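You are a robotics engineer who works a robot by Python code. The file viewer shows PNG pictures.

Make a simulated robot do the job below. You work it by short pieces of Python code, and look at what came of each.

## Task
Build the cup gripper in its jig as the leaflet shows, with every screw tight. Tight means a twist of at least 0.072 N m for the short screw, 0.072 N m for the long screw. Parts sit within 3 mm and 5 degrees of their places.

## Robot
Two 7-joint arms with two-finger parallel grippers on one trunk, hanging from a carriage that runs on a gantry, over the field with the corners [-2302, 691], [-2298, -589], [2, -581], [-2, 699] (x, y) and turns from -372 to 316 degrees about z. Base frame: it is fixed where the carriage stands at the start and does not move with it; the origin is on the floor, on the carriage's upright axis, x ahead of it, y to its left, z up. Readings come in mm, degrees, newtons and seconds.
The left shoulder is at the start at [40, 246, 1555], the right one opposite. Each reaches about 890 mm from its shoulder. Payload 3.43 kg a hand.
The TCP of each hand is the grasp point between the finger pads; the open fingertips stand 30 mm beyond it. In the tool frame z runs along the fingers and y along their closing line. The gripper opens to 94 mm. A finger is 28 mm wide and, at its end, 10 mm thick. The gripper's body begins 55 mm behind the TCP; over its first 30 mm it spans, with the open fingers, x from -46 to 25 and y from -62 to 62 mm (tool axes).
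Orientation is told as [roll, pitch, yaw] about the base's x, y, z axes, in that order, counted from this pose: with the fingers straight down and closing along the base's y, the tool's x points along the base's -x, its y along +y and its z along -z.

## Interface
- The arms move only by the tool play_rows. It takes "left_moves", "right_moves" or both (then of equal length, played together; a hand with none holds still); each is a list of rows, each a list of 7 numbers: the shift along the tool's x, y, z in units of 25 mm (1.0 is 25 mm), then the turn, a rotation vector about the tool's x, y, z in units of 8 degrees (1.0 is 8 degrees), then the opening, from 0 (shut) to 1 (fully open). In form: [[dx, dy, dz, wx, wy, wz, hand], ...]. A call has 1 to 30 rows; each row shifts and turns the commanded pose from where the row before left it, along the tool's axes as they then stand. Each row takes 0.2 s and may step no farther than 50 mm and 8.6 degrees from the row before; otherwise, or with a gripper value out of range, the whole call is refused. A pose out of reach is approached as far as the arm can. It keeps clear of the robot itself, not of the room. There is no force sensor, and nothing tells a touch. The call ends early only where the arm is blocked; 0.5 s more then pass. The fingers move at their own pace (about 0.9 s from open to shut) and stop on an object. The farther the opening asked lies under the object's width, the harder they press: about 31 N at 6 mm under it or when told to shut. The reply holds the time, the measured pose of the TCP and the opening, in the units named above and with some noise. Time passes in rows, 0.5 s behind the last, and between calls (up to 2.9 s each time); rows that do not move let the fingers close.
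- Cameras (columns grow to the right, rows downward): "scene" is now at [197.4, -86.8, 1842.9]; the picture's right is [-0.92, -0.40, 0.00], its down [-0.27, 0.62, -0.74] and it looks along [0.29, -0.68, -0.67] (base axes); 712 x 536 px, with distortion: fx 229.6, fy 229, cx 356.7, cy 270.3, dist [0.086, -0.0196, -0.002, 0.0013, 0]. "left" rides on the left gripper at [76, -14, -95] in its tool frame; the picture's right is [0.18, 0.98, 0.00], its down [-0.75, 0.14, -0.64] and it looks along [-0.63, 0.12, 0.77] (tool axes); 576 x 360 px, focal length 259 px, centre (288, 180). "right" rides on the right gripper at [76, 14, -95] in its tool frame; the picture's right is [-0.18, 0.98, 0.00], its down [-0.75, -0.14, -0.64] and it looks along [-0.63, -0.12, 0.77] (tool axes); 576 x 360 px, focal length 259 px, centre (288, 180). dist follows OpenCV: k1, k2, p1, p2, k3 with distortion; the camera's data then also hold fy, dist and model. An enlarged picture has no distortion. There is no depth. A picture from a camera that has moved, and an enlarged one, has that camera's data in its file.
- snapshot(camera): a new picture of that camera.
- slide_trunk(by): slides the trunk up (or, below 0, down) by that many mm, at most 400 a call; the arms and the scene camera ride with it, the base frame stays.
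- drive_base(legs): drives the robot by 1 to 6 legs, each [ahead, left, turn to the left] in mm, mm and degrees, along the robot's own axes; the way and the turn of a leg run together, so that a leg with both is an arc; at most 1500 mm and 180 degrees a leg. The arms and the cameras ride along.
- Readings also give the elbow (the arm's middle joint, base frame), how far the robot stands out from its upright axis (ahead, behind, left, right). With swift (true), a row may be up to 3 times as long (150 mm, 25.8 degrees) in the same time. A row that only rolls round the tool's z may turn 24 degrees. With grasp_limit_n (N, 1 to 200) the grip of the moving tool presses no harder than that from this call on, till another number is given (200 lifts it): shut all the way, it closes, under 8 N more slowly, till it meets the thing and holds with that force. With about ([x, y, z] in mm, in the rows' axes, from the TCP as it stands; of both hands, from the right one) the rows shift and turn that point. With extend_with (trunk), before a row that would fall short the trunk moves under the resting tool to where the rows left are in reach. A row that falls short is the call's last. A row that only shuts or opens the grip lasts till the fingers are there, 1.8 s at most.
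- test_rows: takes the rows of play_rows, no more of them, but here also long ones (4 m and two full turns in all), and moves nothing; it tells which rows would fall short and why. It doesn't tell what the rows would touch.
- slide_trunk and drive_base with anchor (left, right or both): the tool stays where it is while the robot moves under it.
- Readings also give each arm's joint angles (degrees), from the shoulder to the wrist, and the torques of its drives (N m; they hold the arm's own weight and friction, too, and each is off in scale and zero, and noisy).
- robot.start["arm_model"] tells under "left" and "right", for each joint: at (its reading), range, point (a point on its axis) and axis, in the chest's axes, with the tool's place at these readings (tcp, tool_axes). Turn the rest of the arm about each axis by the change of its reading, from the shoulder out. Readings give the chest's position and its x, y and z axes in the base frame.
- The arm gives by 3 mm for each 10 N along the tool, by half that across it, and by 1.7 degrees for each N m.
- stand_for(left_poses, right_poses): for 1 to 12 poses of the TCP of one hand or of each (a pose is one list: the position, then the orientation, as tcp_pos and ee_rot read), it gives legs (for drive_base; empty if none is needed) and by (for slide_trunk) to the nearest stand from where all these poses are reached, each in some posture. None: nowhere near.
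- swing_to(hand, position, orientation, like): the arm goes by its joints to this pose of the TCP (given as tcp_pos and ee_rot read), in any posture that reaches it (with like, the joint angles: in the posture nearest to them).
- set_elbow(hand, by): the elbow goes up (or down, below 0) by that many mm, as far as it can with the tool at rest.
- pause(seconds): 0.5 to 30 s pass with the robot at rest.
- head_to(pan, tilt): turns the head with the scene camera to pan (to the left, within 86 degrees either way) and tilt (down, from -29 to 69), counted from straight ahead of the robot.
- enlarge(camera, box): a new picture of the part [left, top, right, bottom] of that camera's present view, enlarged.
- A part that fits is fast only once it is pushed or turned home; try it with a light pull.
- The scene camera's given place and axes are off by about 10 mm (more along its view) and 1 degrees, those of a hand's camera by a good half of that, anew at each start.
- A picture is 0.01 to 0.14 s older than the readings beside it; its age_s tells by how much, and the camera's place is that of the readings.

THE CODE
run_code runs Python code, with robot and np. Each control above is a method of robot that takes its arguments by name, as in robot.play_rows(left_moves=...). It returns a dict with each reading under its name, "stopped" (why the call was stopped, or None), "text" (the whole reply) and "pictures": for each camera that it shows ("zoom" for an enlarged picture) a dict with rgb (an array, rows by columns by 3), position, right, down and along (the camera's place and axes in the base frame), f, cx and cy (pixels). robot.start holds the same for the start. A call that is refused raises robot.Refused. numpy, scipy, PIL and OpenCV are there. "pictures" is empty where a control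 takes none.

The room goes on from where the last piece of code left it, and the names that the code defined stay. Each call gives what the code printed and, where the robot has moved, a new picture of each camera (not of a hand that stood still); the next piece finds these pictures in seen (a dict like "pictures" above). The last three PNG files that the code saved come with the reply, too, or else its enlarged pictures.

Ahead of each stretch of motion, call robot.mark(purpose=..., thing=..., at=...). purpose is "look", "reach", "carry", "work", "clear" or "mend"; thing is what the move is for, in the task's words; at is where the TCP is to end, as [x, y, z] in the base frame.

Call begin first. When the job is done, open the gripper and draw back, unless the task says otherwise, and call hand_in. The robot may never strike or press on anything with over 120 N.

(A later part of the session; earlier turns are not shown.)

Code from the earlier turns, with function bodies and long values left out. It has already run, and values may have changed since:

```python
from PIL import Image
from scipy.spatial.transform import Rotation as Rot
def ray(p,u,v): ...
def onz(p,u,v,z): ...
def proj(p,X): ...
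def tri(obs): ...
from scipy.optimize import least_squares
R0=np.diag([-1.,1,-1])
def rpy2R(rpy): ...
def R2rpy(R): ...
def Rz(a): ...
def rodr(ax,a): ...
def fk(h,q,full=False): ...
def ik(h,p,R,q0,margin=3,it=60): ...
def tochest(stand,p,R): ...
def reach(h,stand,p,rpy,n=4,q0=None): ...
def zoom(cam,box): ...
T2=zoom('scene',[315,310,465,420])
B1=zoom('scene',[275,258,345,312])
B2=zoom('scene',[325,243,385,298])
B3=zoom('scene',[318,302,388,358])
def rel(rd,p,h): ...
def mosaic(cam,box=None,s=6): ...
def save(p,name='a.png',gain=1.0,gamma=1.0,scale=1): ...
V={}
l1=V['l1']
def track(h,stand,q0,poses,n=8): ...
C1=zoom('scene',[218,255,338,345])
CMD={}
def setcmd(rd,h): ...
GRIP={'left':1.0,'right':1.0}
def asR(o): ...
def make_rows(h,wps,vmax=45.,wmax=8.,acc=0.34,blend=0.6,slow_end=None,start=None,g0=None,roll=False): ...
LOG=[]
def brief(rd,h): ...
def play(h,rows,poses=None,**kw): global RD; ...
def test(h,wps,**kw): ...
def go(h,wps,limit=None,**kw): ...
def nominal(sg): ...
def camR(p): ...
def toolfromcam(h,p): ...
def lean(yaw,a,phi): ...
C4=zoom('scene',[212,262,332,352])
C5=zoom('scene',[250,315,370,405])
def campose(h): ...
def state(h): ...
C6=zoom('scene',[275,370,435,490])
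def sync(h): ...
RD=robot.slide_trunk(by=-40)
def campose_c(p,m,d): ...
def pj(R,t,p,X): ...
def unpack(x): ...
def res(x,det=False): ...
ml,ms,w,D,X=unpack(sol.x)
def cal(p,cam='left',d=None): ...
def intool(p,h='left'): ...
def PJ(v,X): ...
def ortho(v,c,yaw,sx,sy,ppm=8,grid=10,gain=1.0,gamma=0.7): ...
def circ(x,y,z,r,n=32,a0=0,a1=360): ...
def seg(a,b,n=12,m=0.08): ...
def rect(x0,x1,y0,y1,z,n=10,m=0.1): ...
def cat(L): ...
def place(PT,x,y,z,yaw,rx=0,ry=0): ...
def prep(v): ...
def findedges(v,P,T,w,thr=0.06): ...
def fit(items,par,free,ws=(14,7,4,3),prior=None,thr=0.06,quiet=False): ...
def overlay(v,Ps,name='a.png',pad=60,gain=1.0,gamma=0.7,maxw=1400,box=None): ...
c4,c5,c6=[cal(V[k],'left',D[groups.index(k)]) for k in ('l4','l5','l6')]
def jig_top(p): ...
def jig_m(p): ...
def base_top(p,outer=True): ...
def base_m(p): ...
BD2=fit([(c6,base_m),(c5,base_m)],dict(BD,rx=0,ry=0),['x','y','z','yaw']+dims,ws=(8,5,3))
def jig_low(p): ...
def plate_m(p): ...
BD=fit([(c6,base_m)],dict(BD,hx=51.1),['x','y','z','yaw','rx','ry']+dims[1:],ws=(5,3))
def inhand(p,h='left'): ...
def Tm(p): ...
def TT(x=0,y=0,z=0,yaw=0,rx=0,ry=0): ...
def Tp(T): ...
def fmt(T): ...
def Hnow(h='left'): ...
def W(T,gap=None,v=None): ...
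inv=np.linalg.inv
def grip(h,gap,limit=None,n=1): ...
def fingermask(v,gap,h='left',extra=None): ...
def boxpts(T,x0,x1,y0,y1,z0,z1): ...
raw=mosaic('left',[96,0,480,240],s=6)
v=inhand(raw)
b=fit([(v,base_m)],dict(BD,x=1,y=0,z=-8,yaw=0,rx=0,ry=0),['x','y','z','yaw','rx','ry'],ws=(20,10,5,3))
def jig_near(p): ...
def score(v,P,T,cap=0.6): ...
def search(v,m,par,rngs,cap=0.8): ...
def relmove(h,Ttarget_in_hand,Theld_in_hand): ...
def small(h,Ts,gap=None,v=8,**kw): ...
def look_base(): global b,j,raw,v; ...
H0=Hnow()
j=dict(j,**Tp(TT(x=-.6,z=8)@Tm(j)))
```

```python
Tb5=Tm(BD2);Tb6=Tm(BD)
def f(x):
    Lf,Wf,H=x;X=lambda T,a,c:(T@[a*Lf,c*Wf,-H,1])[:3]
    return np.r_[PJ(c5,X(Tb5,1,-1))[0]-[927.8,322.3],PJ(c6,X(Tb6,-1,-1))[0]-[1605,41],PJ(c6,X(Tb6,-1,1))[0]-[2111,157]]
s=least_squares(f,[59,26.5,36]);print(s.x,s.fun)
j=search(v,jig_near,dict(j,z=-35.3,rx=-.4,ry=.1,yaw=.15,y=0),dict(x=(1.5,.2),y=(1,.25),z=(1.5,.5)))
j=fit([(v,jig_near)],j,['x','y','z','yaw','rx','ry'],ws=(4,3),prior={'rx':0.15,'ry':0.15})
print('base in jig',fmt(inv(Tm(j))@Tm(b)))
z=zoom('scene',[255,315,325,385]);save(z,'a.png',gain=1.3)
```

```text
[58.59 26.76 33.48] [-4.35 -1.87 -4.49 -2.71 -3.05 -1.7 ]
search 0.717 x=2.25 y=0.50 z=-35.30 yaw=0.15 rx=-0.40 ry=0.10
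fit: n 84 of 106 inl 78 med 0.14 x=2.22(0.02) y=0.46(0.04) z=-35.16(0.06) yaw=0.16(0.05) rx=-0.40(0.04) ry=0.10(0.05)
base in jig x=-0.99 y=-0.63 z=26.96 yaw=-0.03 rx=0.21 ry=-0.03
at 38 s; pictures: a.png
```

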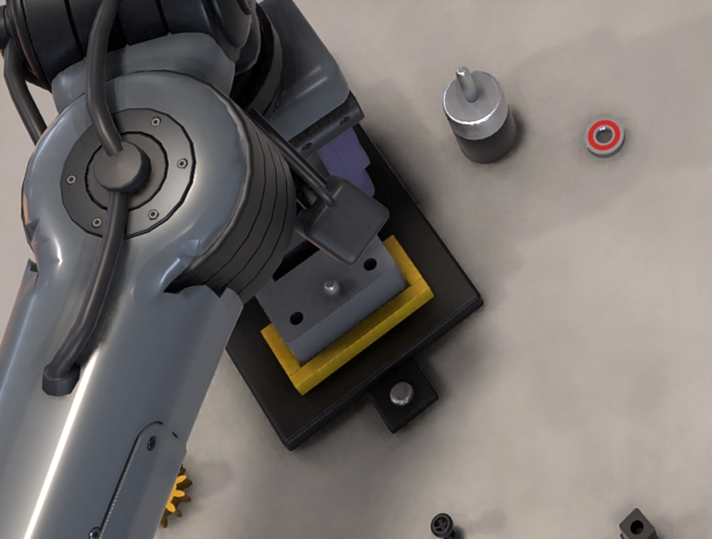

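```python
cC4=cal(C4,'scene');cC1=cal(C1,'scene');cC5=cal(C5,'scene');cC6=cal(C6,'scene');cB1=cal(B1,'scene');cB2=cal(B2,'scene');cB3=cal(B3,'scene');cT2=cal(T2,'scene');c1=cal(l1,'left',D[0]);c7=cal(V['l7'])
print('bat corner',tri([(c4,262*2,434*2),(cC4,643,236),(cB2,456,428)]))
print('bat',[onz(cC4,u,v_,885) for u,v_ in [(612,223),(643,236),(632,251),(600,237)]])
print('motor tip',tri([(c7,68*6,123*6),(cC5,329,90),(cB3,398,52)]))
print('pcb',[onz(cC4,u,v_,888) for u,v_ in [(259,221),(301,195),(306,202),(264,228)]])
save(c7,'a.png',scale=0.5,gamma=.8)
Image.fromarray(np.hstack([ortho(cC4,[545,-965,885],0,40,40,ppm=8),ortho(cC4,[725,-800,888],0,40,40,ppm=8)])).save('b.png')
```

```text
bat corner (array([ 551.08, -990.02,  890.3 ]), [0.13, 0.7, 0.58])
bat [array([ 576.01, -980.64,  885.  ]), array([ 553.34, -991.3 ,  885.  ]), array([ 548.27, -978.68,  885.  ]), array([ 571.85, -967.93,  885.  ])]
motor tip (array([ 472.26, -872.93,  922.11]), [0.23, 0.98, 1.19])
pcb [array([ 733.91, -791.68,  888.  ]), array([ 735.04, -823.83,  888.  ]), array([ 727.34, -823.92,  888.  ]), array([ 726.32, -791.88,  888.  ])]
at 38 s; pictures: a.png, b.png
```

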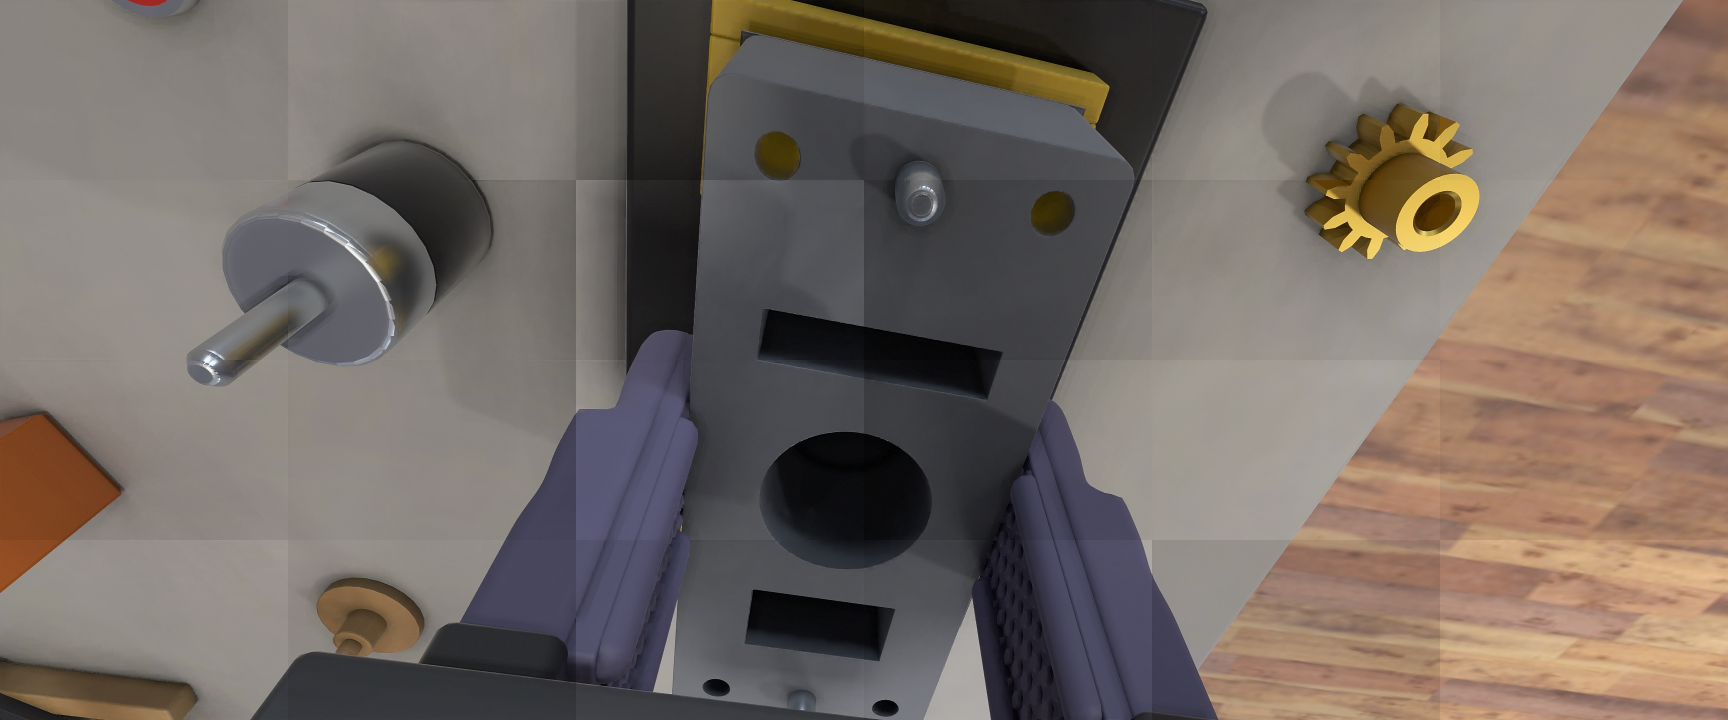

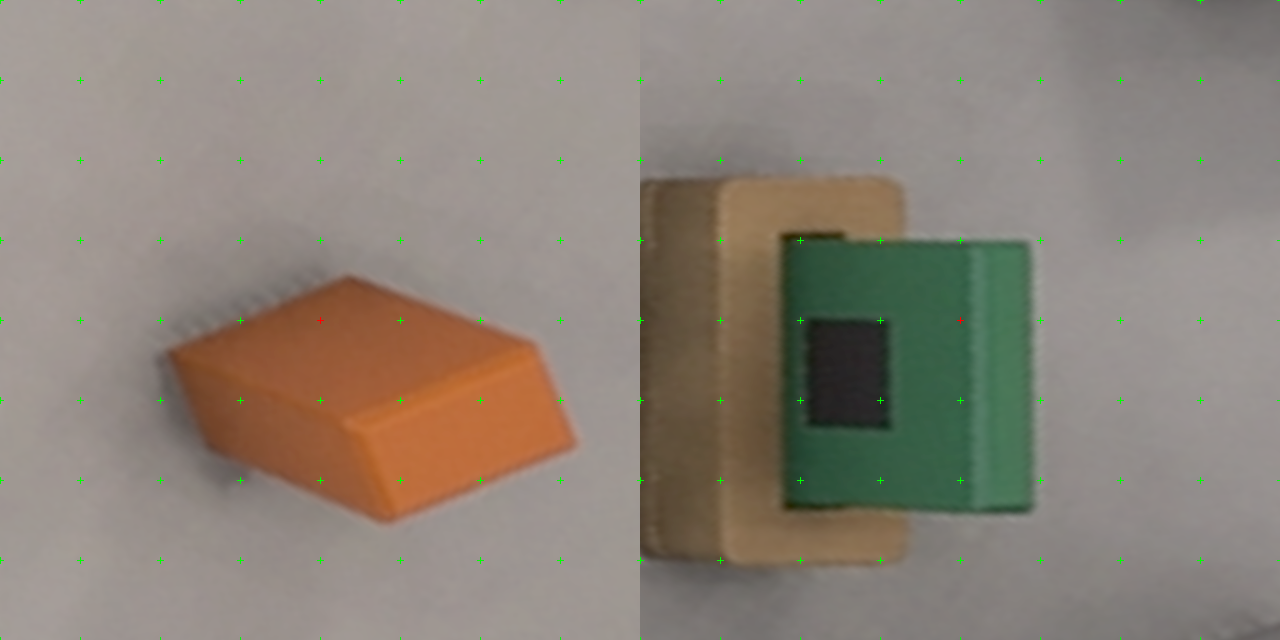

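```python
def release(h,gap,unload=0.):
    rows=[]
    if unload: 
        rows.append([0,0,-unload/25,0,0,0,GRIP[h]]);p,R=CMD[h];CMD[h]=(p-R[:,2]*unload,R)
    rows.append([0,0,0,0,0,0,gap/94.]);return play(h,rows)
robot.mark(purpose='clear',thing='base housing',at=[484,-779,965])
release('left',66,unload=4)
sync('left');p0=CMD['left'][0]
robot.mark(purpose='reach',thing='orange battery',at=[560,-978,913])
go('left',[(p0+[0,0,62],0,66,25),([530,-880,975],-35,55),([556,-972,948],-67,44,30)])
state('left')
raw=mosaic('left',[0,0,576,240],s=6);V['l8']=raw;save(raw,'a.png',scale=0.5,gamma=.8)
```

```text
t 38.8 left tcp [482.5, -779.9, 905.5] [0.2, 0.2, 0.2] gap 65.7 q [-15.3, -7.9, 42.3, 115.5, 26.6, -100.2, 21.1] chestz 1399.4 stopped None
NOT PLAYED left hand would fall short: row 7, 8, 10, 11, 12, 13 (row 7: the arm would meet the robot's body; short by 25.0 mm and 8.0 degrees; another posture of the arm reaches the last pose; with extend_with the robot looks for a place from which the rows are in reach)
   cam-tcp [ 485.21 -779.81  904.76] [0.03 0.04 0.1 ] | cmd [ 485.21 -779.81  904.76] [0.03 0.04 0.1 ]
at 39 s; pictures: scene, left, a.png
```

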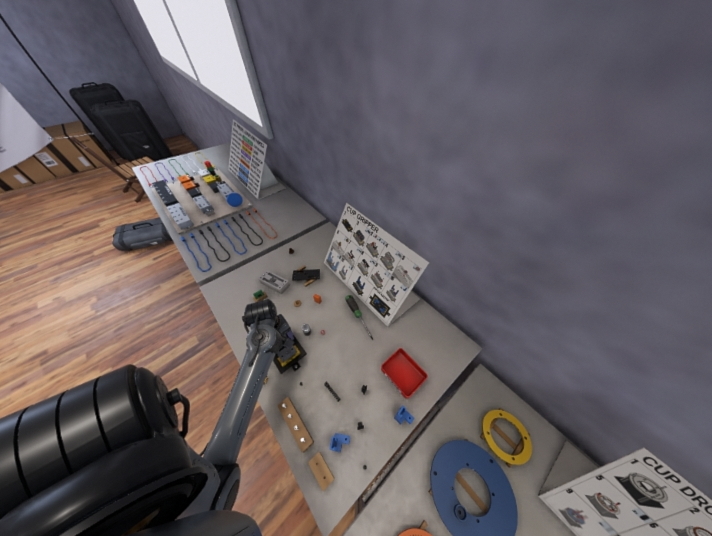

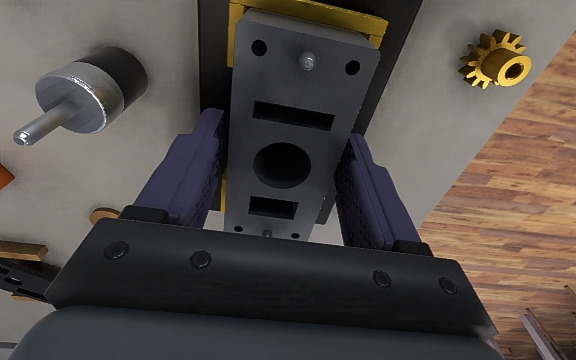

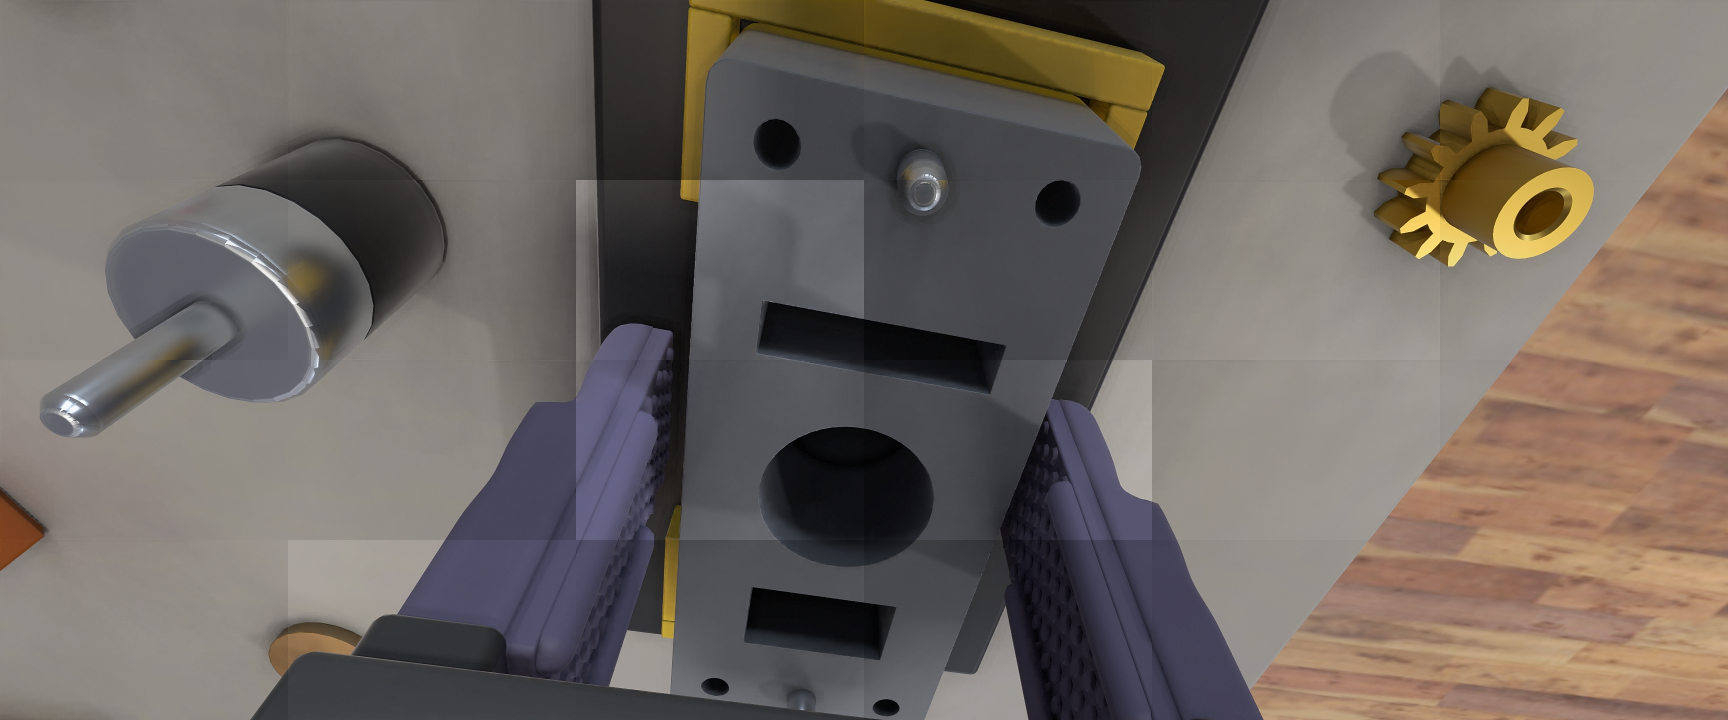

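```python
def standnow():
    c=RD['chest position'];ax=RD['chest axes'];return (c[0],c[1],np.degrees(np.arctan2(ax[0][1],ax[0][0])),c[2])
def family(h,p,R,q0,stand=None,steps=14,dstep=5):
    st=standnow() if stand is None else stand;pc,Rc=tochest(st,p,asR(R));out=[]
    q,e=ik(h,pc,Rc,q0,margin=0.5)
    for sg in (-1,1):
        qq=q.copy();prev=None;L=[]
        for k in range(steps):
            pp,RR,pts,axs=fk(h,qq,True);J=np.vstack([np.cross(axs,pp-pts).T,200*axs.T]);n=np.linalg.svd(J)[2][-1]
            if prev is None: n*=sg*np.sign(n[4])
            elif n@prev<0: n=-n
            prev=n;q2,e=ik(h,pc,Rc,qq+n*dstep*2,margin=0.5)
            if e>0.5 or np.abs(q2-qq).max()<1:break
            qq=q2;L.append(qq.copy())
        out+=L[::-1]+[q] if sg<0 else L
    for qq in out: 
        el=Rz(st[2])@fk(h,qq,True)[2][3]+[st[0],st[1],st[3]];print('   ',qq.round(0),'elbow',el.round(0))
q=RD['left_joint angles'];print(RD['left_elbow'])
for p,y in [([485,-780,905],0),([485,-780,970],0),([530,-880,975],-35),([556,-972,948],-67)]:
    print(p);family('left',p,y,q)
test('left',[(p0+[0,0,55],0,66,25),([570,-850,965],-30,55),([562,-975,948],-67,44,30)])
```

```text
[220.1, -539.2, 1068.5]
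[485, -780, 905]
    [  21.  -16.   94.  110.  -82. -110.   77.] elbow [ 185. -725. 1085.]
    [  17.  -16.   90.  111.  -75. -107.   74.] elbow [ 180. -706. 1080.]
    [  13.  -17.   86.  112.  -68. -105.   71.] elbow [ 177. -687. 1075.]
    [  10.  -17.   81.  113.  -60. -104.   68.] elbow [ 174. -670. 1072.]
    [   7.  -18.   78.  114.  -53. -103.   64.] elbow [ 172. -654. 1070.]
    [   4.  -18.   74.  114.  -45. -102.   60.] elbow [ 172. -639. 1069.]
    [   1.  -17.   70.  115.  -37. -101.   56.] elbow [ 172. -625. 1068.]
    [  -2.  -17.   66.  115.  -29. -100.   51.] elbow [ 174. -612. 1067.]
    [  -4.  -16.   63.  116.  -21. -100.   47.] elbow [ 177. -600. 1066.]
    [  -6.  -15.   59.  116.  -13. -100.   43.] elbow [ 181. -588. 1066.]
    [  -9.  -14.   56.  116.   -6. -100.   38.] elbow [ 186. -578. 1066.]
    [ -10.  -13.   52.  116.    2. -100.   34.] elbow [ 193. -568. 1066.]
    [ -12.  -12.   49.  116.   10. -100.   30.] elbow [ 200. -559. 1066.]
    [ -14.  -10.   46.  116.   18. -100.   25.] elbow [ 210. -551. 1066.]
    [ -15.   -8.   42.  116.   27. -100.   21.] elbow [ 220. -544. 1067.]
    [ -16.   -6.   39.  115.   35. -101.   17.] elbow [ 232. -537. 1067.]
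    [ -17.   -3.   36.  115.   43. -102.   12.] elbow [ 245. -532. 1068.]
    [ -18.   -0.   33.  114.   51. -103.    8.] elbow [ 260. -527. 1070.]
    [ -19.    3.   30.  113.   58. -104.    4.] elbow [ 275. -523. 1072.]
    [ -20.    6.   27.  112.   66. -105.    0.] elbow [ 293. -520. 1075.]
    [ -21.    9.   24.  111.   74. -107.   -3.] elbow [ 312. -517. 1079.]
    [ -22.   13.   20.  110.   82. -109.   -6.] elbow [ 333. -515. 1085.]
    [ -22.   14.   19.  110.   84. -110.   -7.] elbow [ 339. -514. 1087.]
[485, -780, 970]
    [  18.  -19.   86.  123.  -54. -114.   55.] elbow [ 163. -715. 1087.]
    [  16.  -19.   83.  123.  -50. -114.   54.] elbow [ 162. -703. 1083.]
    [  12.  -19.   78.  124.  -43. -113.   52.] elbow [ 163. -683. 1077.]
    [   8.  -19.   74.  124.  -35. -112.   49.] elbow [ 166. -662. 1073.]
    [   4.  -18.   69.  124.  -28. -111.   46.] elbow [ 170. -643. 1069.]
    [   0.  -17.   65.  125.  -20. -111.   43.] elbow [ 176. -624. 1067.]
    [  -3.  -15.   60.  125.  -13. -111.   40.] elbow [ 183. -605. 1065.]
    [  -7.  -13.   56.  125.   -5. -110.   37.] elbow [ 193. -588. 1064.]
    [ -10.  -11.   52.  125.    3. -110.   34.] elbow [ 204. -572. 1064.]
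    [ -13.   -9.   48.  125.   11. -110.   31.] elbow [ 217. -556. 1065.]
    [ -15.   -6.   44.  125.   19. -111.   28.] elbow [ 232. -542. 1066.]
    [ -18.   -3.   41.  125.   26. -111.   25.] elbow [ 249. -530. 1069.]
    [ -20.    0.   37.  124.   34. -112.   22.] elbow [ 267. -518. 1072.]
    [ -22.    4.   34.  124.   42. -113.   19.] elbow [ 286. -509. 1077.]
    [ -24.    8.   30.  123.   50. -114.   17.] elbow [ 307. -501. 1083.]
    [ -24.   10.   28.  123.   54. -114.   15.] elbow [ 318. -497. 1087.]
[530, -880, 975]
    [  16.   -6.   66.  107.  -43. -114.   31.] elbow [ 241. -714. 1076.]
    [  15.   -5.   65.  107.  -41. -114.   30.] elbow [ 242. -710. 1074.]
    [  12.   -5.   61.  108.  -34. -113.   26.] elbow [ 246. -695. 1070.]
    [   9.   -3.   58.  108.  -26. -112.   22.] elbow [ 252. -680. 1067.]
    [   7.   -2.   54.  109.  -18. -112.   18.] elbow [ 258. -667. 1064.]
    [   4.   -1.   51.  109.  -10. -112.   14.] elbow [ 266. -655. 1063.]
    [   2.    1.   47.  109.   -2. -111.   10.] elbow [ 275. -643. 1062.]
    [   0.    3.   44.  109.    6. -111.    5.] elbow [ 286. -633. 1062.]
    [  -2.    5.   40.  109.   14. -112.    1.] elbow [ 297. -624. 1063.]
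    [  -3.    8.   37.  109.   22. -112.   -3.] elbow [ 310. -616. 1065.]
    [  -5.   10.   34.  108.   30. -113.   -7.] elbow [ 323. -609. 1068.]
    [  -6.   13.   31.  107.   38. -114.  -11.] elbow [ 338. -603. 1072.]
    [  -7.   15.   28.  107.   43. -114.  -13.] elbow [ 349. -600. 1075.]
[556, -972, 948]
    [  29.    7.   67.   76.  -80. -114.   37.] elbow [ 315. -782. 1114.]
    [  27.    7.   65.   78.  -76. -113.   34.] elbow [ 315. -774. 1110.]
    [  25.    7.   62.   80.  -69. -110.   29.] elbow [ 313. -764. 1104.]
    [  23.    7.   60.   82.  -61. -109.   24.] elbow [ 312. -754. 1099.]
    [  21.    7.   57.   83.  -54. -107.   19.] elbow [ 311. -745. 1094.]
    [  19.    7.   54.   85.  -46. -106.   14.] elbow [ 311. -736. 1090.]
    [  18.    7.   52.   86.  -38. -106.    8.] elbow [ 311. -728. 1087.]
    [  16.    7.   49.   87.  -30. -105.    3.] elbow [ 312. -721. 1085.]
    [  15.    8.   47.   88.  -22. -105.   -2.] elbow [ 314. -714. 1083.]
    [  13.    8.   44.   88.  -15. -104.   -8.] elbow [ 316. -709. 1082.]
    [  12.    9.   42.   89.   -7. -104.  -13.] elbow [ 319. -704. 1081.]
    [  12.   10.   39.   89.    1. -104.  -18.] elbow [ 324. -700. 1081.]
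    [  11.   11.   36.   89.    9. -104.  -24.] elbow [ 329. -696. 1081.]
    [  10.   12.   34.   88.   17. -104.  -29.] elbow [ 334. -694. 1082.]
    [  10.   14.   31.   88.   25. -105.  -34.] elbow [ 340. -693. 1084.]
    [  10.   15.   28.   87.   33. -105.  -40.] elbow [ 347. -693. 1086.]
    [  10.   16.   26.   86.   41. -106.  -45.] elbow [ 355. -693. 1088.]
    [  10.   18.   23.   84.   48. -107.  -50.] elbow [ 363. -694. 1091.]
    [  11.   20.   20.   83.   56. -108.  -56.] elbow [ 371. -696. 1095.]
    [  11.   22.   17.   81.   63. -109.  -61.] elbow [ 380. -699. 1100.]
    [  12.   24.   14.   79.   71. -111.  -66.] elbow [ 390. -701. 1105.]
    [  12.   26.   10.   77.   78. -113.  -70.] elbow [ 400. -704. 1112.]
    [  13.   27.    8.   76.   80. -114.  -72.] elbow [ 405. -705. 1114.]
13 rows: left hand would fall short: row 7, 8, 9, 10, 11, 12, 13 (row 7: the arm would meet the robot's body; short by 26.0 mm and 7.0 degrees; another posture of the arm reaches the last pose; with extend_with the robot looks for a place from which the rows are in reach)
at 39 s; pictures: scene
```

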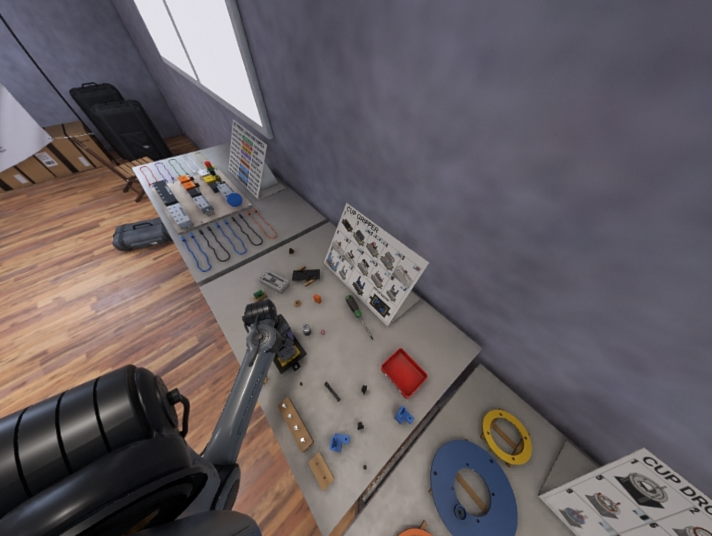

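```python
def tq(h,wps,**kw):
    rows,poses=make_rows(h,wps,**kw);t=robot.test_rows(**{h+'_moves':rows[:30]})['text'];print(len(rows),t[:170]);return rows,poses
tq('left',[(p0+[0,0,60],0)])
tq('left',[(p0+[0,0,60],0),([560,-975,965],0)])
tq('left',[(p0+[0,0,60],0),(p0+[0,0,60],-60)])
tq('left',[(p0+[0,0,30],0),(p0+[0,0,30],-90)])
tq('left',[(p0+[0,0,60],0),([560,-975,948],0),([560,-975,948],-67)])
tq('left',[(p0+[0,0,55],0),([530,-880,972],lean(-35,10,-45)),([556,-972,948],-67)])
tq('left',[(p0+[0,0,55],0),([530,-880,972],lean(-35,10,-45)),([556,-972,945],lean(-67,5,-50)),([560,-978,913],-67)])
tq('left',[(p0+[0,0,55],0),([530,-880,972],50),([556,-972,945],113),([560,-978,913],113)])
```

```text
3 every row is in reach
8 every row is in reach
11 left hand would fall short: row 5, 6, 7, 8, 9, 10 (row 5: the arm would meet the robot's body; short by 0.0 mm and 4.0 degrees; another posture of the arm reaches the las
14 left hand would fall short: row 5, 6, 7, 8, 9, 10, 11, 12, 13 (row 5: the arm would meet the robot's body; short by 0.0 mm and 3.0 degrees; another posture of the arm rea
17 left hand would fall short: row 14, 16 (row 14: the arm would meet the robot's body; short by 0.0 mm and 4.0 degrees; another posture of the arm reaches the last pose; wi
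12 left hand would fall short: row 8, 10, 11, 12 (row 8: the arm would meet the robot's body; short by 20.0 mm and 6.0 degrees; another posture of the arm reaches the last p
13 every row is in reach
19 every row is in reach
at 39 s; pictures: scene
```

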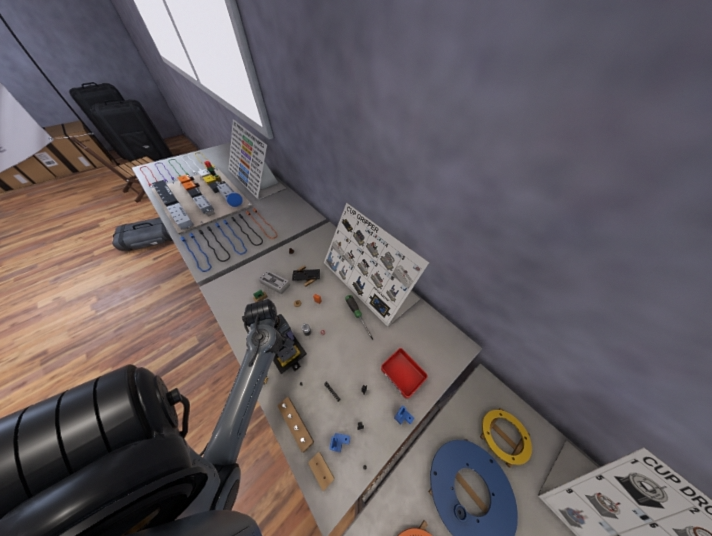

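```python
ok=go('left',[(p0+[0,0,55],0,66,25),([530,-880,972],lean(-35,10,-45),55),([556,-972,945],lean(-67,7,-50),44,30)])
state('left')
raw=mosaic('left',[144,0,432,240],s=6);V['l9']=raw;save(raw,'a.png',scale=0.6,gamma=.8)
zs=[zoom('scene',[362,228,398,268])['rgb'].astype(float) for k in range(6)]
save(np.mean(zs,0),'b.png',gain=1.4,scale=1.3)
```

```text
t 42.0 left tcp [553.5, -973.2, 944.2] [2.0, -6.5, -67.1] gap 49.7 q [8.3, 7.4, 38.7, 93.2, 2.4, -97.5, -18.8] chestz 1399.5 stopped None
   cam-tcp [ 553.83 -973.41  943.71] [  2.15  -6.51 -67.01] | cmd [ 556. -972.  945.] [  2.06  -6.69 -67.12]
at 42 s; pictures: scene, left, a.png, b.png
```

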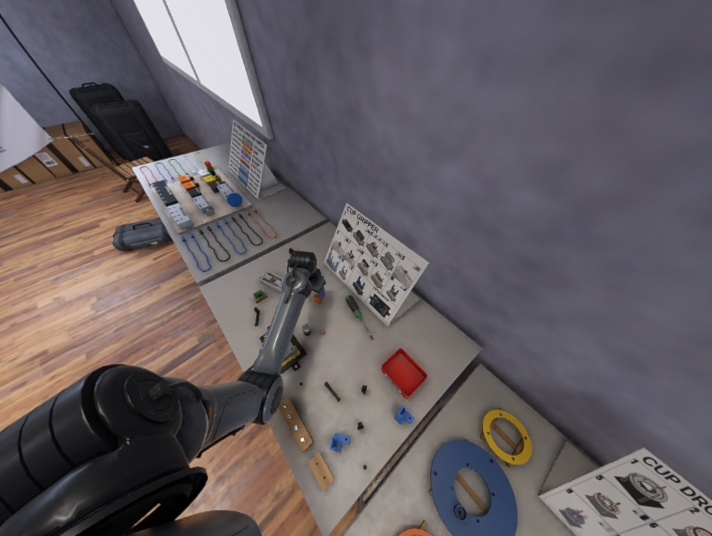

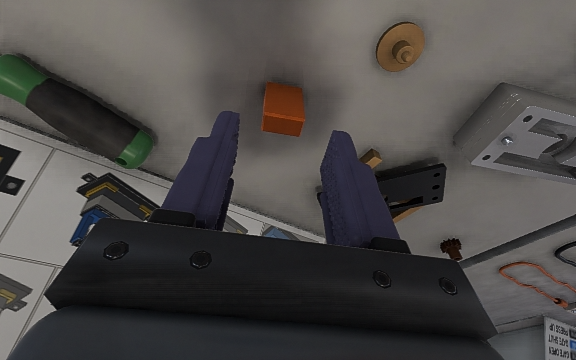

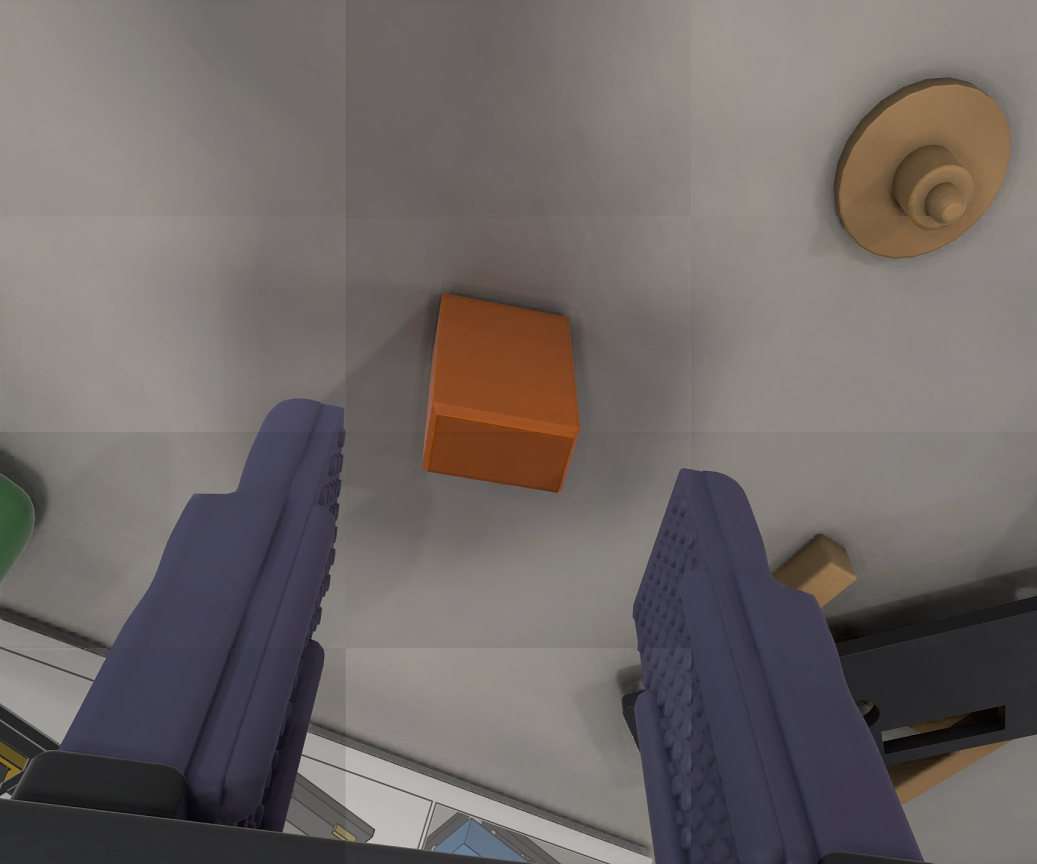

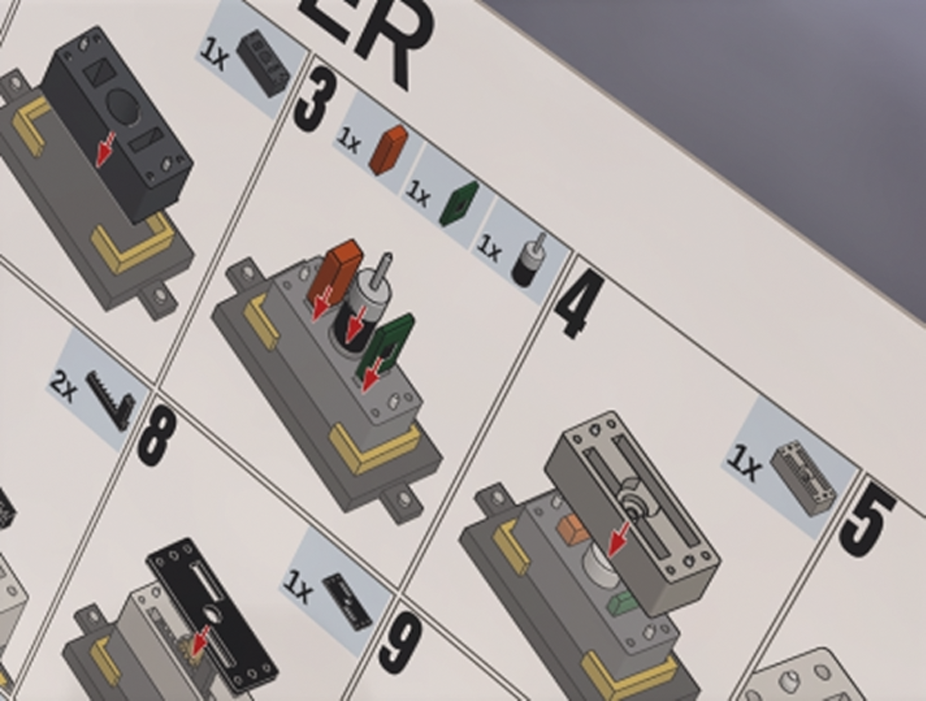

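```python
ZT=847.5
def Thand(raw,h='left'):
    pt,Rt=toolfromcam(h,raw);T=np.eye(4);T[:3,:3]=Rt@R0;T[:3,3]=pt;return T
def pl(PT,p): return place(PT,p['x'],p['y'],p['z'],p.get('yaw',0),p.get('rx',0),p.get('ry',0))
def box_m(p):   # origin at the bottom centre
    a,b,H,e=p['a'],p['b'],p['H'],p['e']
    return pl(cat([seg((-a,-b,e),(-a,b,e),14),rect(-a+e,a-e,-b+e,b-e,H,10),seg((-a+e/2,-b,e),(-a+e/2,-b,H-e),14),seg((-a+e/2,b,e),(-a+e/2,b,H-e),14),seg((-a,-b,H-e),(-a,b,H-e),10)]),p)
c9=cal(V['l9'])
for z in (888,890,892): print([onz(c9,u/.6,w/.6,z) for u,w in [(436,415),(573,434),(558,490),(428,469)]])
print([onz(c9,u/.6,w/.6,ZT+.8) for u,w in [(443,294),(569,317)]])
def pocket_bottom(p): return pl(circ(0,0,-p['d'],p['mr'],24,-50,50),p)
o=search(c6,pocket_bottom,dict(BD,d=32),dict(d=(8,.2)));print(o['d'])
save(c5['rgb'][0:330,0:700],'a.png',gain=4,gamma=.6,scale=1.5)
save(c6['rgb'][400:1100,1500:2050],'b.png',gain=4,gamma=.6,scale=1.3)
```

```text
[array([ 546.1 , -981.06,  888.  ]), array([ 568.17, -970.93,  888.  ]), array([ 573.16, -982.27,  888.  ]), array([ 550.67, -991.62,  888.  ])]
[array([ 545.52, -979.91,  890.  ]), array([ 567.28, -969.92,  890.  ]), array([ 572.2 , -981.11,  890.  ]), array([ 550.03, -990.32,  890.  ])]
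[array([ 544.95, -978.76,  892.  ]), array([ 566.39, -968.91,  892.  ]), array([ 571.24, -979.94,  892.  ]), array([ 549.39, -989.02,  892.  ])]
[array([ 544.38, -979.05,  848.3 ]), array([ 568.28, -968.86,  848.3 ])]
search 0.732 x=832.61 y=-718.22 z=886.19 yaw=191.51 rx=-0.21 ry=0.24
30.800000000000004
at 42 s; pictures: a.png, b.png
```

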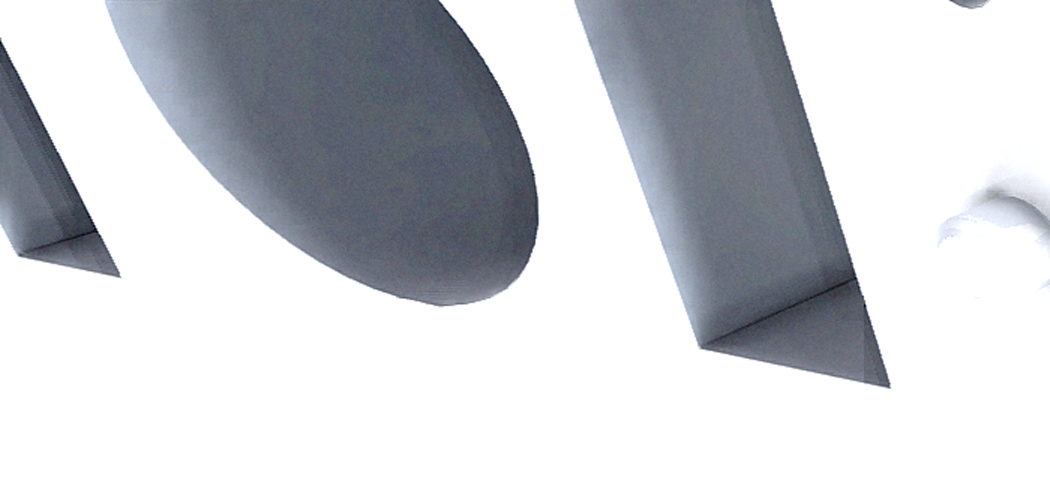

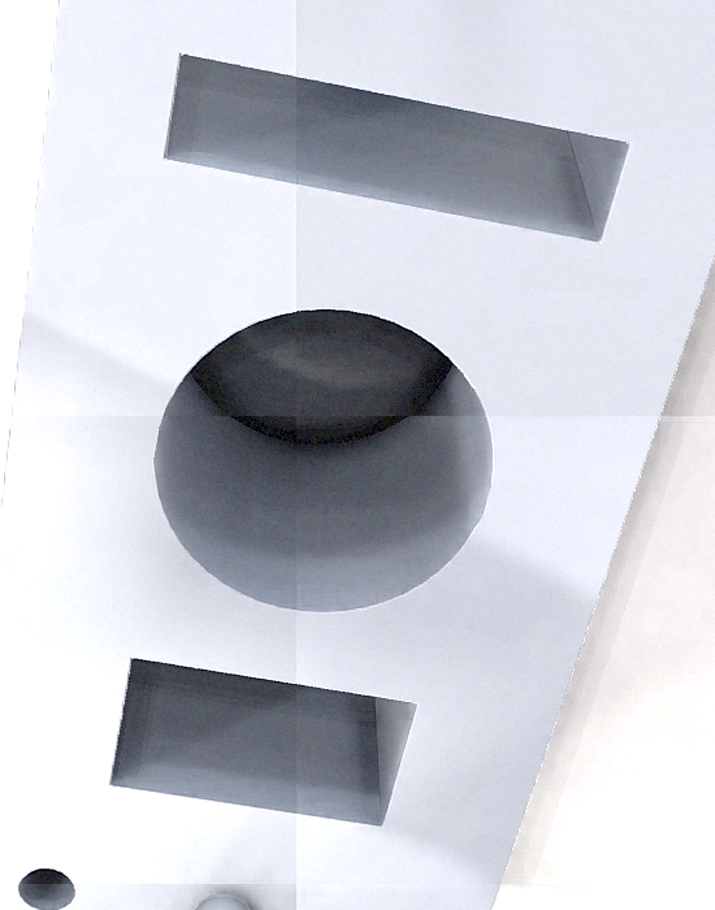

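```python
def make_rows(h,wps,vmax=45.,wmax=8.,acc=0.34,blend=0.6,start=None,g0=None):
    p0,Rr0=CMD[h] if start is None else start
    g=GRIP[h] if g0 is None else g0
    P=[np.array(p0,float)];Rs=[Rr0];G=[g];L=[]
    for w in wps:
        P.append(np.array(w[0],float));Rs.append(asR(w[1]));G.append(G[-1] if len(w)<3 or w[2] is None else w[2]/94.)
        v=w[3] if len(w)>3 else vmax
        ang=np.degrees(Rot.from_matrix(Rs[-1]@Rs[-2].T).magnitude())
        L.append(max(np.linalg.norm(P[-1]-P[-2])/v,ang/wmax,1e-3))
    S=np.r_[0,np.cumsum(L)];tot=S[-1]
    def at(s):
        s=min(max(s,0),tot);i=min(np.searchsorted(S,s,side='right')-1,len(L)-1);u=(s-S[i])/L[i]
        w=Rot.from_matrix(Rs[i+1]@Rs[i].T).as_rotvec()
        return P[i]+(P[i+1]-P[i])*u,Rot.from_rotvec(w*u).as_matrix()@Rs[i],G[i+1]
    n=1
    while True:
        v=np.minimum(1,np.minimum(acc*(np.arange(n)+1),acc*(n-np.arange(n))))
        if v.sum()>=tot:break
        n+=1
    ss=np.cumsum(v)*tot/v.sum()
    rows=[];poses=[];p,R=P[0],Rs[0]
    for s in ss:
        b=max(0,min(blend,s,tot-s))
        pn=np.mean([at(s+d)[0] for d in np.linspace(-b,b,7)],0);_,Rn,gn=at(s)
        d=R.T@(pn-p)/25;w=np.degrees(Rot.from_matrix(R.T@Rn).as_rotvec())/8
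        rows.append([float(x) for x in (*d,*w,min(1,max(0,gn)))]);poses.append((pn,Rn));p,R=pn,Rn
    return rows,poses
BAT=fit([(c9,box_m)],dict(x=558.8,y=-980.3,z=ZT,yaw=-65.5,a=7,b=13,H=42.5,e=0.9),['x','y','yaw','a','b','H','e'],ws=(8,5,3))
overlay(c9,box_m(BAT),'a.png',maxw=700)
sync('left')
G=TT(BAT['x'],BAT['y'],ZT+BAT['H']+22,BAT['yaw'])
robot.mark(purpose='reach',thing='orange battery',at=G[:3,3].round().tolist())
go('left',[W(G@TT(z=12,ry=-2),42,15),W(G,42,10)])
raw=mosaic('left',[192,60,384,180],s=6);v=inhand(raw)
bt=search(v,box_m,dict(BAT,x=0,y=0,z=-22-BAT['H'],yaw=0),dict(x=(3,.4),y=(3,.4),z=(2,1)))
bt=fit([(v,box_m)],bt,['x','y','z','yaw'],ws=(5,3))
overlay(v,box_m(bt),'b.png',maxw=700)
```

```text
fit: n 75 of 92 inl 67 med 0.06 x=558.96(0.03) y=-980.47(0.04) yaw=-67.61(0.15) a=7.40(0.03) b=13.45(0.04) H=42.87(0.07) e=1.38(0.03)
t 43.7 left tcp [559.7, -978.2, 912.2] [0.2, 0.1, -67.5] gap 41.6 q [12.2, 10.5, 38.4, 82.0, 1.9, -98.3, -19.2] chestz 1399.5 stopped None
search 0.751 x=1.00 y=-1.80 z=-65.87 yaw=0.00 rx=0.00 ry=0.00
fit: n 64 of 92 inl 56 med 0.37 x=0.63(0.11) y=-1.67(0.03) z=-65.40(0.20) yaw=-0.01(0.20)
at 44 s; pictures: scene, left, a.png, b.png
```

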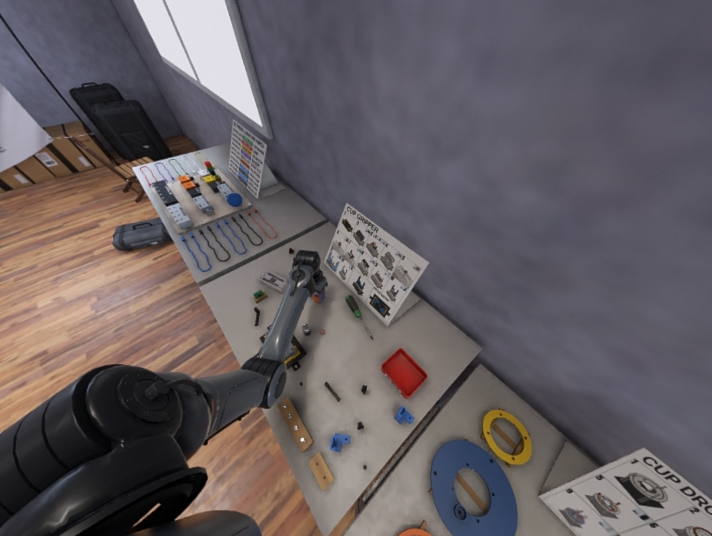

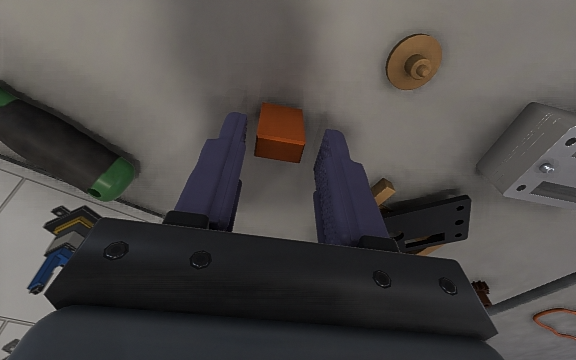

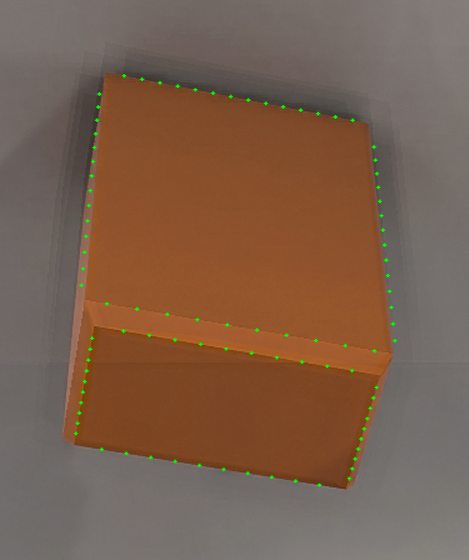

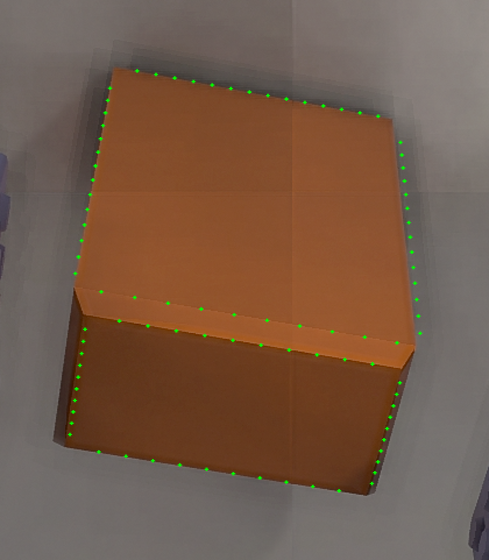

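```python
def box_m(p):   # origin at the bottom centre; sharp upright edges, bevels e at top and bottom
    a,b,H,e=p['a'],p['b'],p['H'],p['e']
    return pl(cat([seg((-a,-b,e),(-a,b,e),14),rect(-a+e,a-e,-b+e,b-e,H,10),seg((-a,-b,e),(-a,-b,H-e),14),seg((-a,b,e),(-a,b,H-e),14),seg((-a,-b,H-e),(-a,b,H-e),10)]),p)
BAT=search(c9,box_m,dict(BAT,a=7.2,b=13.1,e=1.1),dict(x=(.6,.15),y=(.6,.15),b=(.3,.1),e=(.3,.15)))
BAT=fit([(c9,box_m)],BAT,['x','y','yaw','a','b','H','e'],ws=(3,2))
overlay(c9,box_m(BAT),'a.png',maxw=700)
bt=search(v,box_m,dict(BAT,x=.6,y=-1.7,z=-65.2,yaw=0),dict(x=(1,.2),y=(1,.2),z=(1.5,.3)))
bt=fit([(v,box_m)],bt,['x','y','z','yaw'],ws=(3,2))
overlay(v,box_m(bt),'b.png',maxw=700)
def closeon(h,dx=0,dy=0,dz=0,dyaw=0,limit=None,pre=None):
    T=Hnow(h)@TT(dx,dy,dz,dyaw);rows,poses=make_rows(h,[W(T,pre,6)],acc=1,blend=0)
    rows+=[[0,0,0,0,0,0,0]]
    return play(h,rows,poses,**({} if limit is None else {'grasp_limit_n':limit}))
closeon('left',0,bt['y']*0.9,-0.3)
raw=mosaic('left',[192,60,384,180],s=6);v=inhand(raw)
bt=search(v,box_m,dict(bt,y=0),dict(x=(1.5,.2),y=(1,.2),z=(1.5,.3)))
bt=fit([(v,box_m)],dict(bt,rx=0,ry=0),['x','y','z','yaw','rx'],ws=(3,2))
overlay(v,box_m(bt),'c.png',maxw=700)
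```

```text
search 0.795 x=558.81 y=-980.32 z=847.50 yaw=-67.61 rx=0.00 ry=0.00
fit: n 74 of 92 inl 73 med 0.04 x=558.71(0.03) y=-980.57(0.04) yaw=-67.61(0.15) a=7.40(0.03) b=13.18(0.03) H=42.87(0.07) e=1.38(0.03)
search 0.767 x=0.80 y=-2.10 z=-65.80 yaw=0.00 rx=0.00 ry=0.00
fit: n 62 of 92 inl 62 med 0.36 x=0.50(0.13) y=-2.19(0.03) z=-65.17(0.21) yaw=0.02(0.22)
t 44.3 left tcp [558.7, -978.9, 911.5] [-0.2, 0.1, -67.5] gap 25.0 q [12.3, 10.2, 38.6, 82.0, 1.9, -98.1, -19.3] chestz 1399.5 stopped None
search 0.709 x=1.00 y=-0.00 z=-64.87 yaw=0.02 rx=0.00 ry=0.00
fit: n 63 of 92 inl 62 med 0.10 x=0.71(0.10) y=0.24(0.08) z=-64.33(0.17) yaw=0.05(0.17) rx=0.33(0.13)
at 44 s; pictures: scene, left, a.png, b.png, c.png
```

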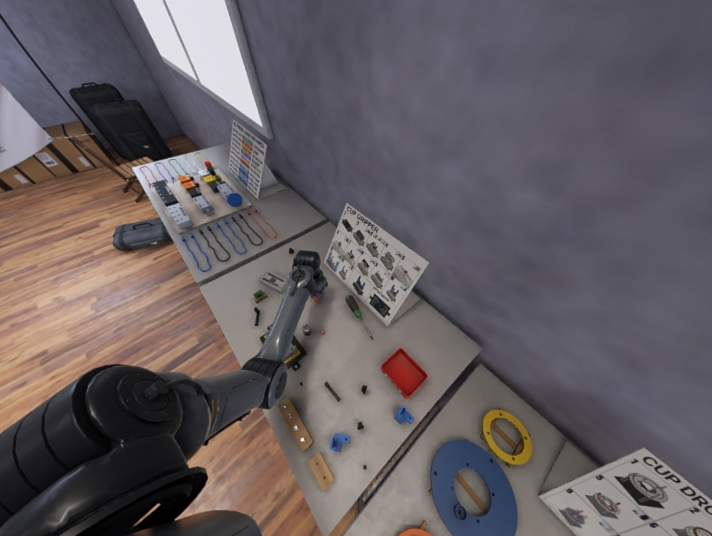

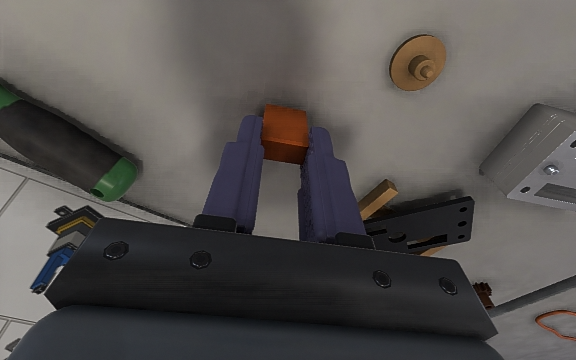

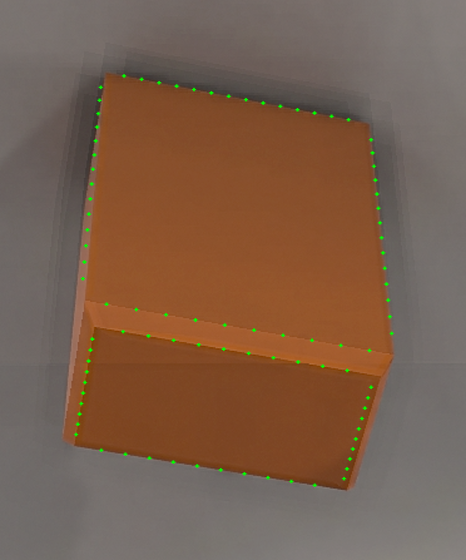

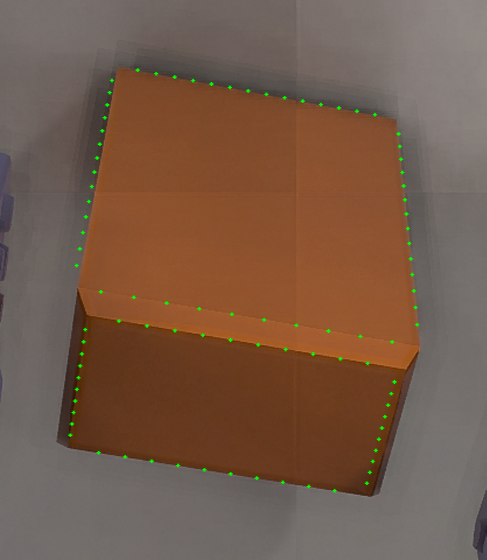

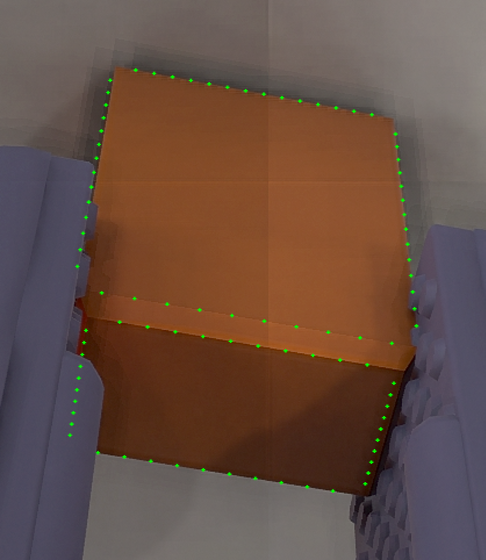

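```python
def box_m(p):
    a,b,H,e,ez=p['a'],p['b'],p['H'],p['e'],p['ez']
    return pl(cat([seg((-a,-b,ez),(-a,b,ez),14),rect(-a+e,a-e,-b+e,b-e,H,10),seg((-a,-b,ez),(-a,-b,H-ez),14),seg((-a,b,ez),(-a,b,H-ez),14),seg((-a,-b,H-ez),(-a,b,H-ez),10)]),p)
BAT=search(c9,box_m,dict(BAT,a=7.0,b=12.95,e=0.8,ez=2),dict(x=(.6,.15),y=(.6,.15),b=(.2,.1),a=(.3,.15),ez=(.6,.3)))
BAT=fit([(c9,box_m)],BAT,['x','y','yaw','a','b','H','e','ez'],ws=(3,2))
overlay(c9,box_m(BAT),'a.png',maxw=700)
bt=search(v,box_m,dict(BAT,x=.6,y=0,z=-64.5,yaw=0,rx=0,ry=0),dict(x=(1,.2),y=(.6,.2),z=(1.5,.3)))
bt=fit([(v,box_m)],bt,['x','y','z','yaw','rx'],ws=(3,2))
overlay(v,box_m(bt),'b.png',maxw=700)
BASEW=dict(BD,x=484.9,y=-780.3,z=896.7,yaw=0.35,rx=0,ry=0)
sync('left');p0=CMD['left'][0]
robot.mark(purpose='carry',thing='orange battery into its pocket',at=[514,-780,930])
go('left',[(p0+[0,0,10],-67.5,None,15),(p0+[0,5,40],lean(-60,8,-50)),([538,-880,980],lean(-25,10,-40)),([513,-781,974],0.35,None,35)])
state('left')
```

```text
search 0.774 x=558.86 y=-980.12 z=847.50 yaw=-67.61 rx=0.00 ry=0.00
fit: n 72 of 92 inl 72 med 0.04 x=558.82(0.06) y=-980.16(0.09) yaw=-67.60(0.16) a=7.11(0.05) b=12.90(0.05) H=42.99(0.16) e=0.84(0.04) ez=1.46(0.10)
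search 0.703 x=-0.20 y=0.00 z=-63.30 yaw=0.00 rx=0.00 ry=0.00
fit: n 66 of 92 inl 64 med 0.13 x=0.25(0.09) y=0.10(0.08) z=-64.10(0.15) yaw=-0.08(0.19) rx=-0.13(0.14)
t 47.2 left tcp [511.8, -780.0, 975.1] [0.1, -0.2, 0.5] gap 25.0 q [-15.1, -0.7, 44.1, 121.6, 26.7, -112.3, 22.1] chestz 1399.5 stopped None
   cam-tcp [ 512.98 -778.97  974.18] [-0.08 -0.22  0.36] | cmd [ 513. -781.  974.] [0.   0.   0.35]
at 47 s; pictures: scene, left, a.png, b.png
```

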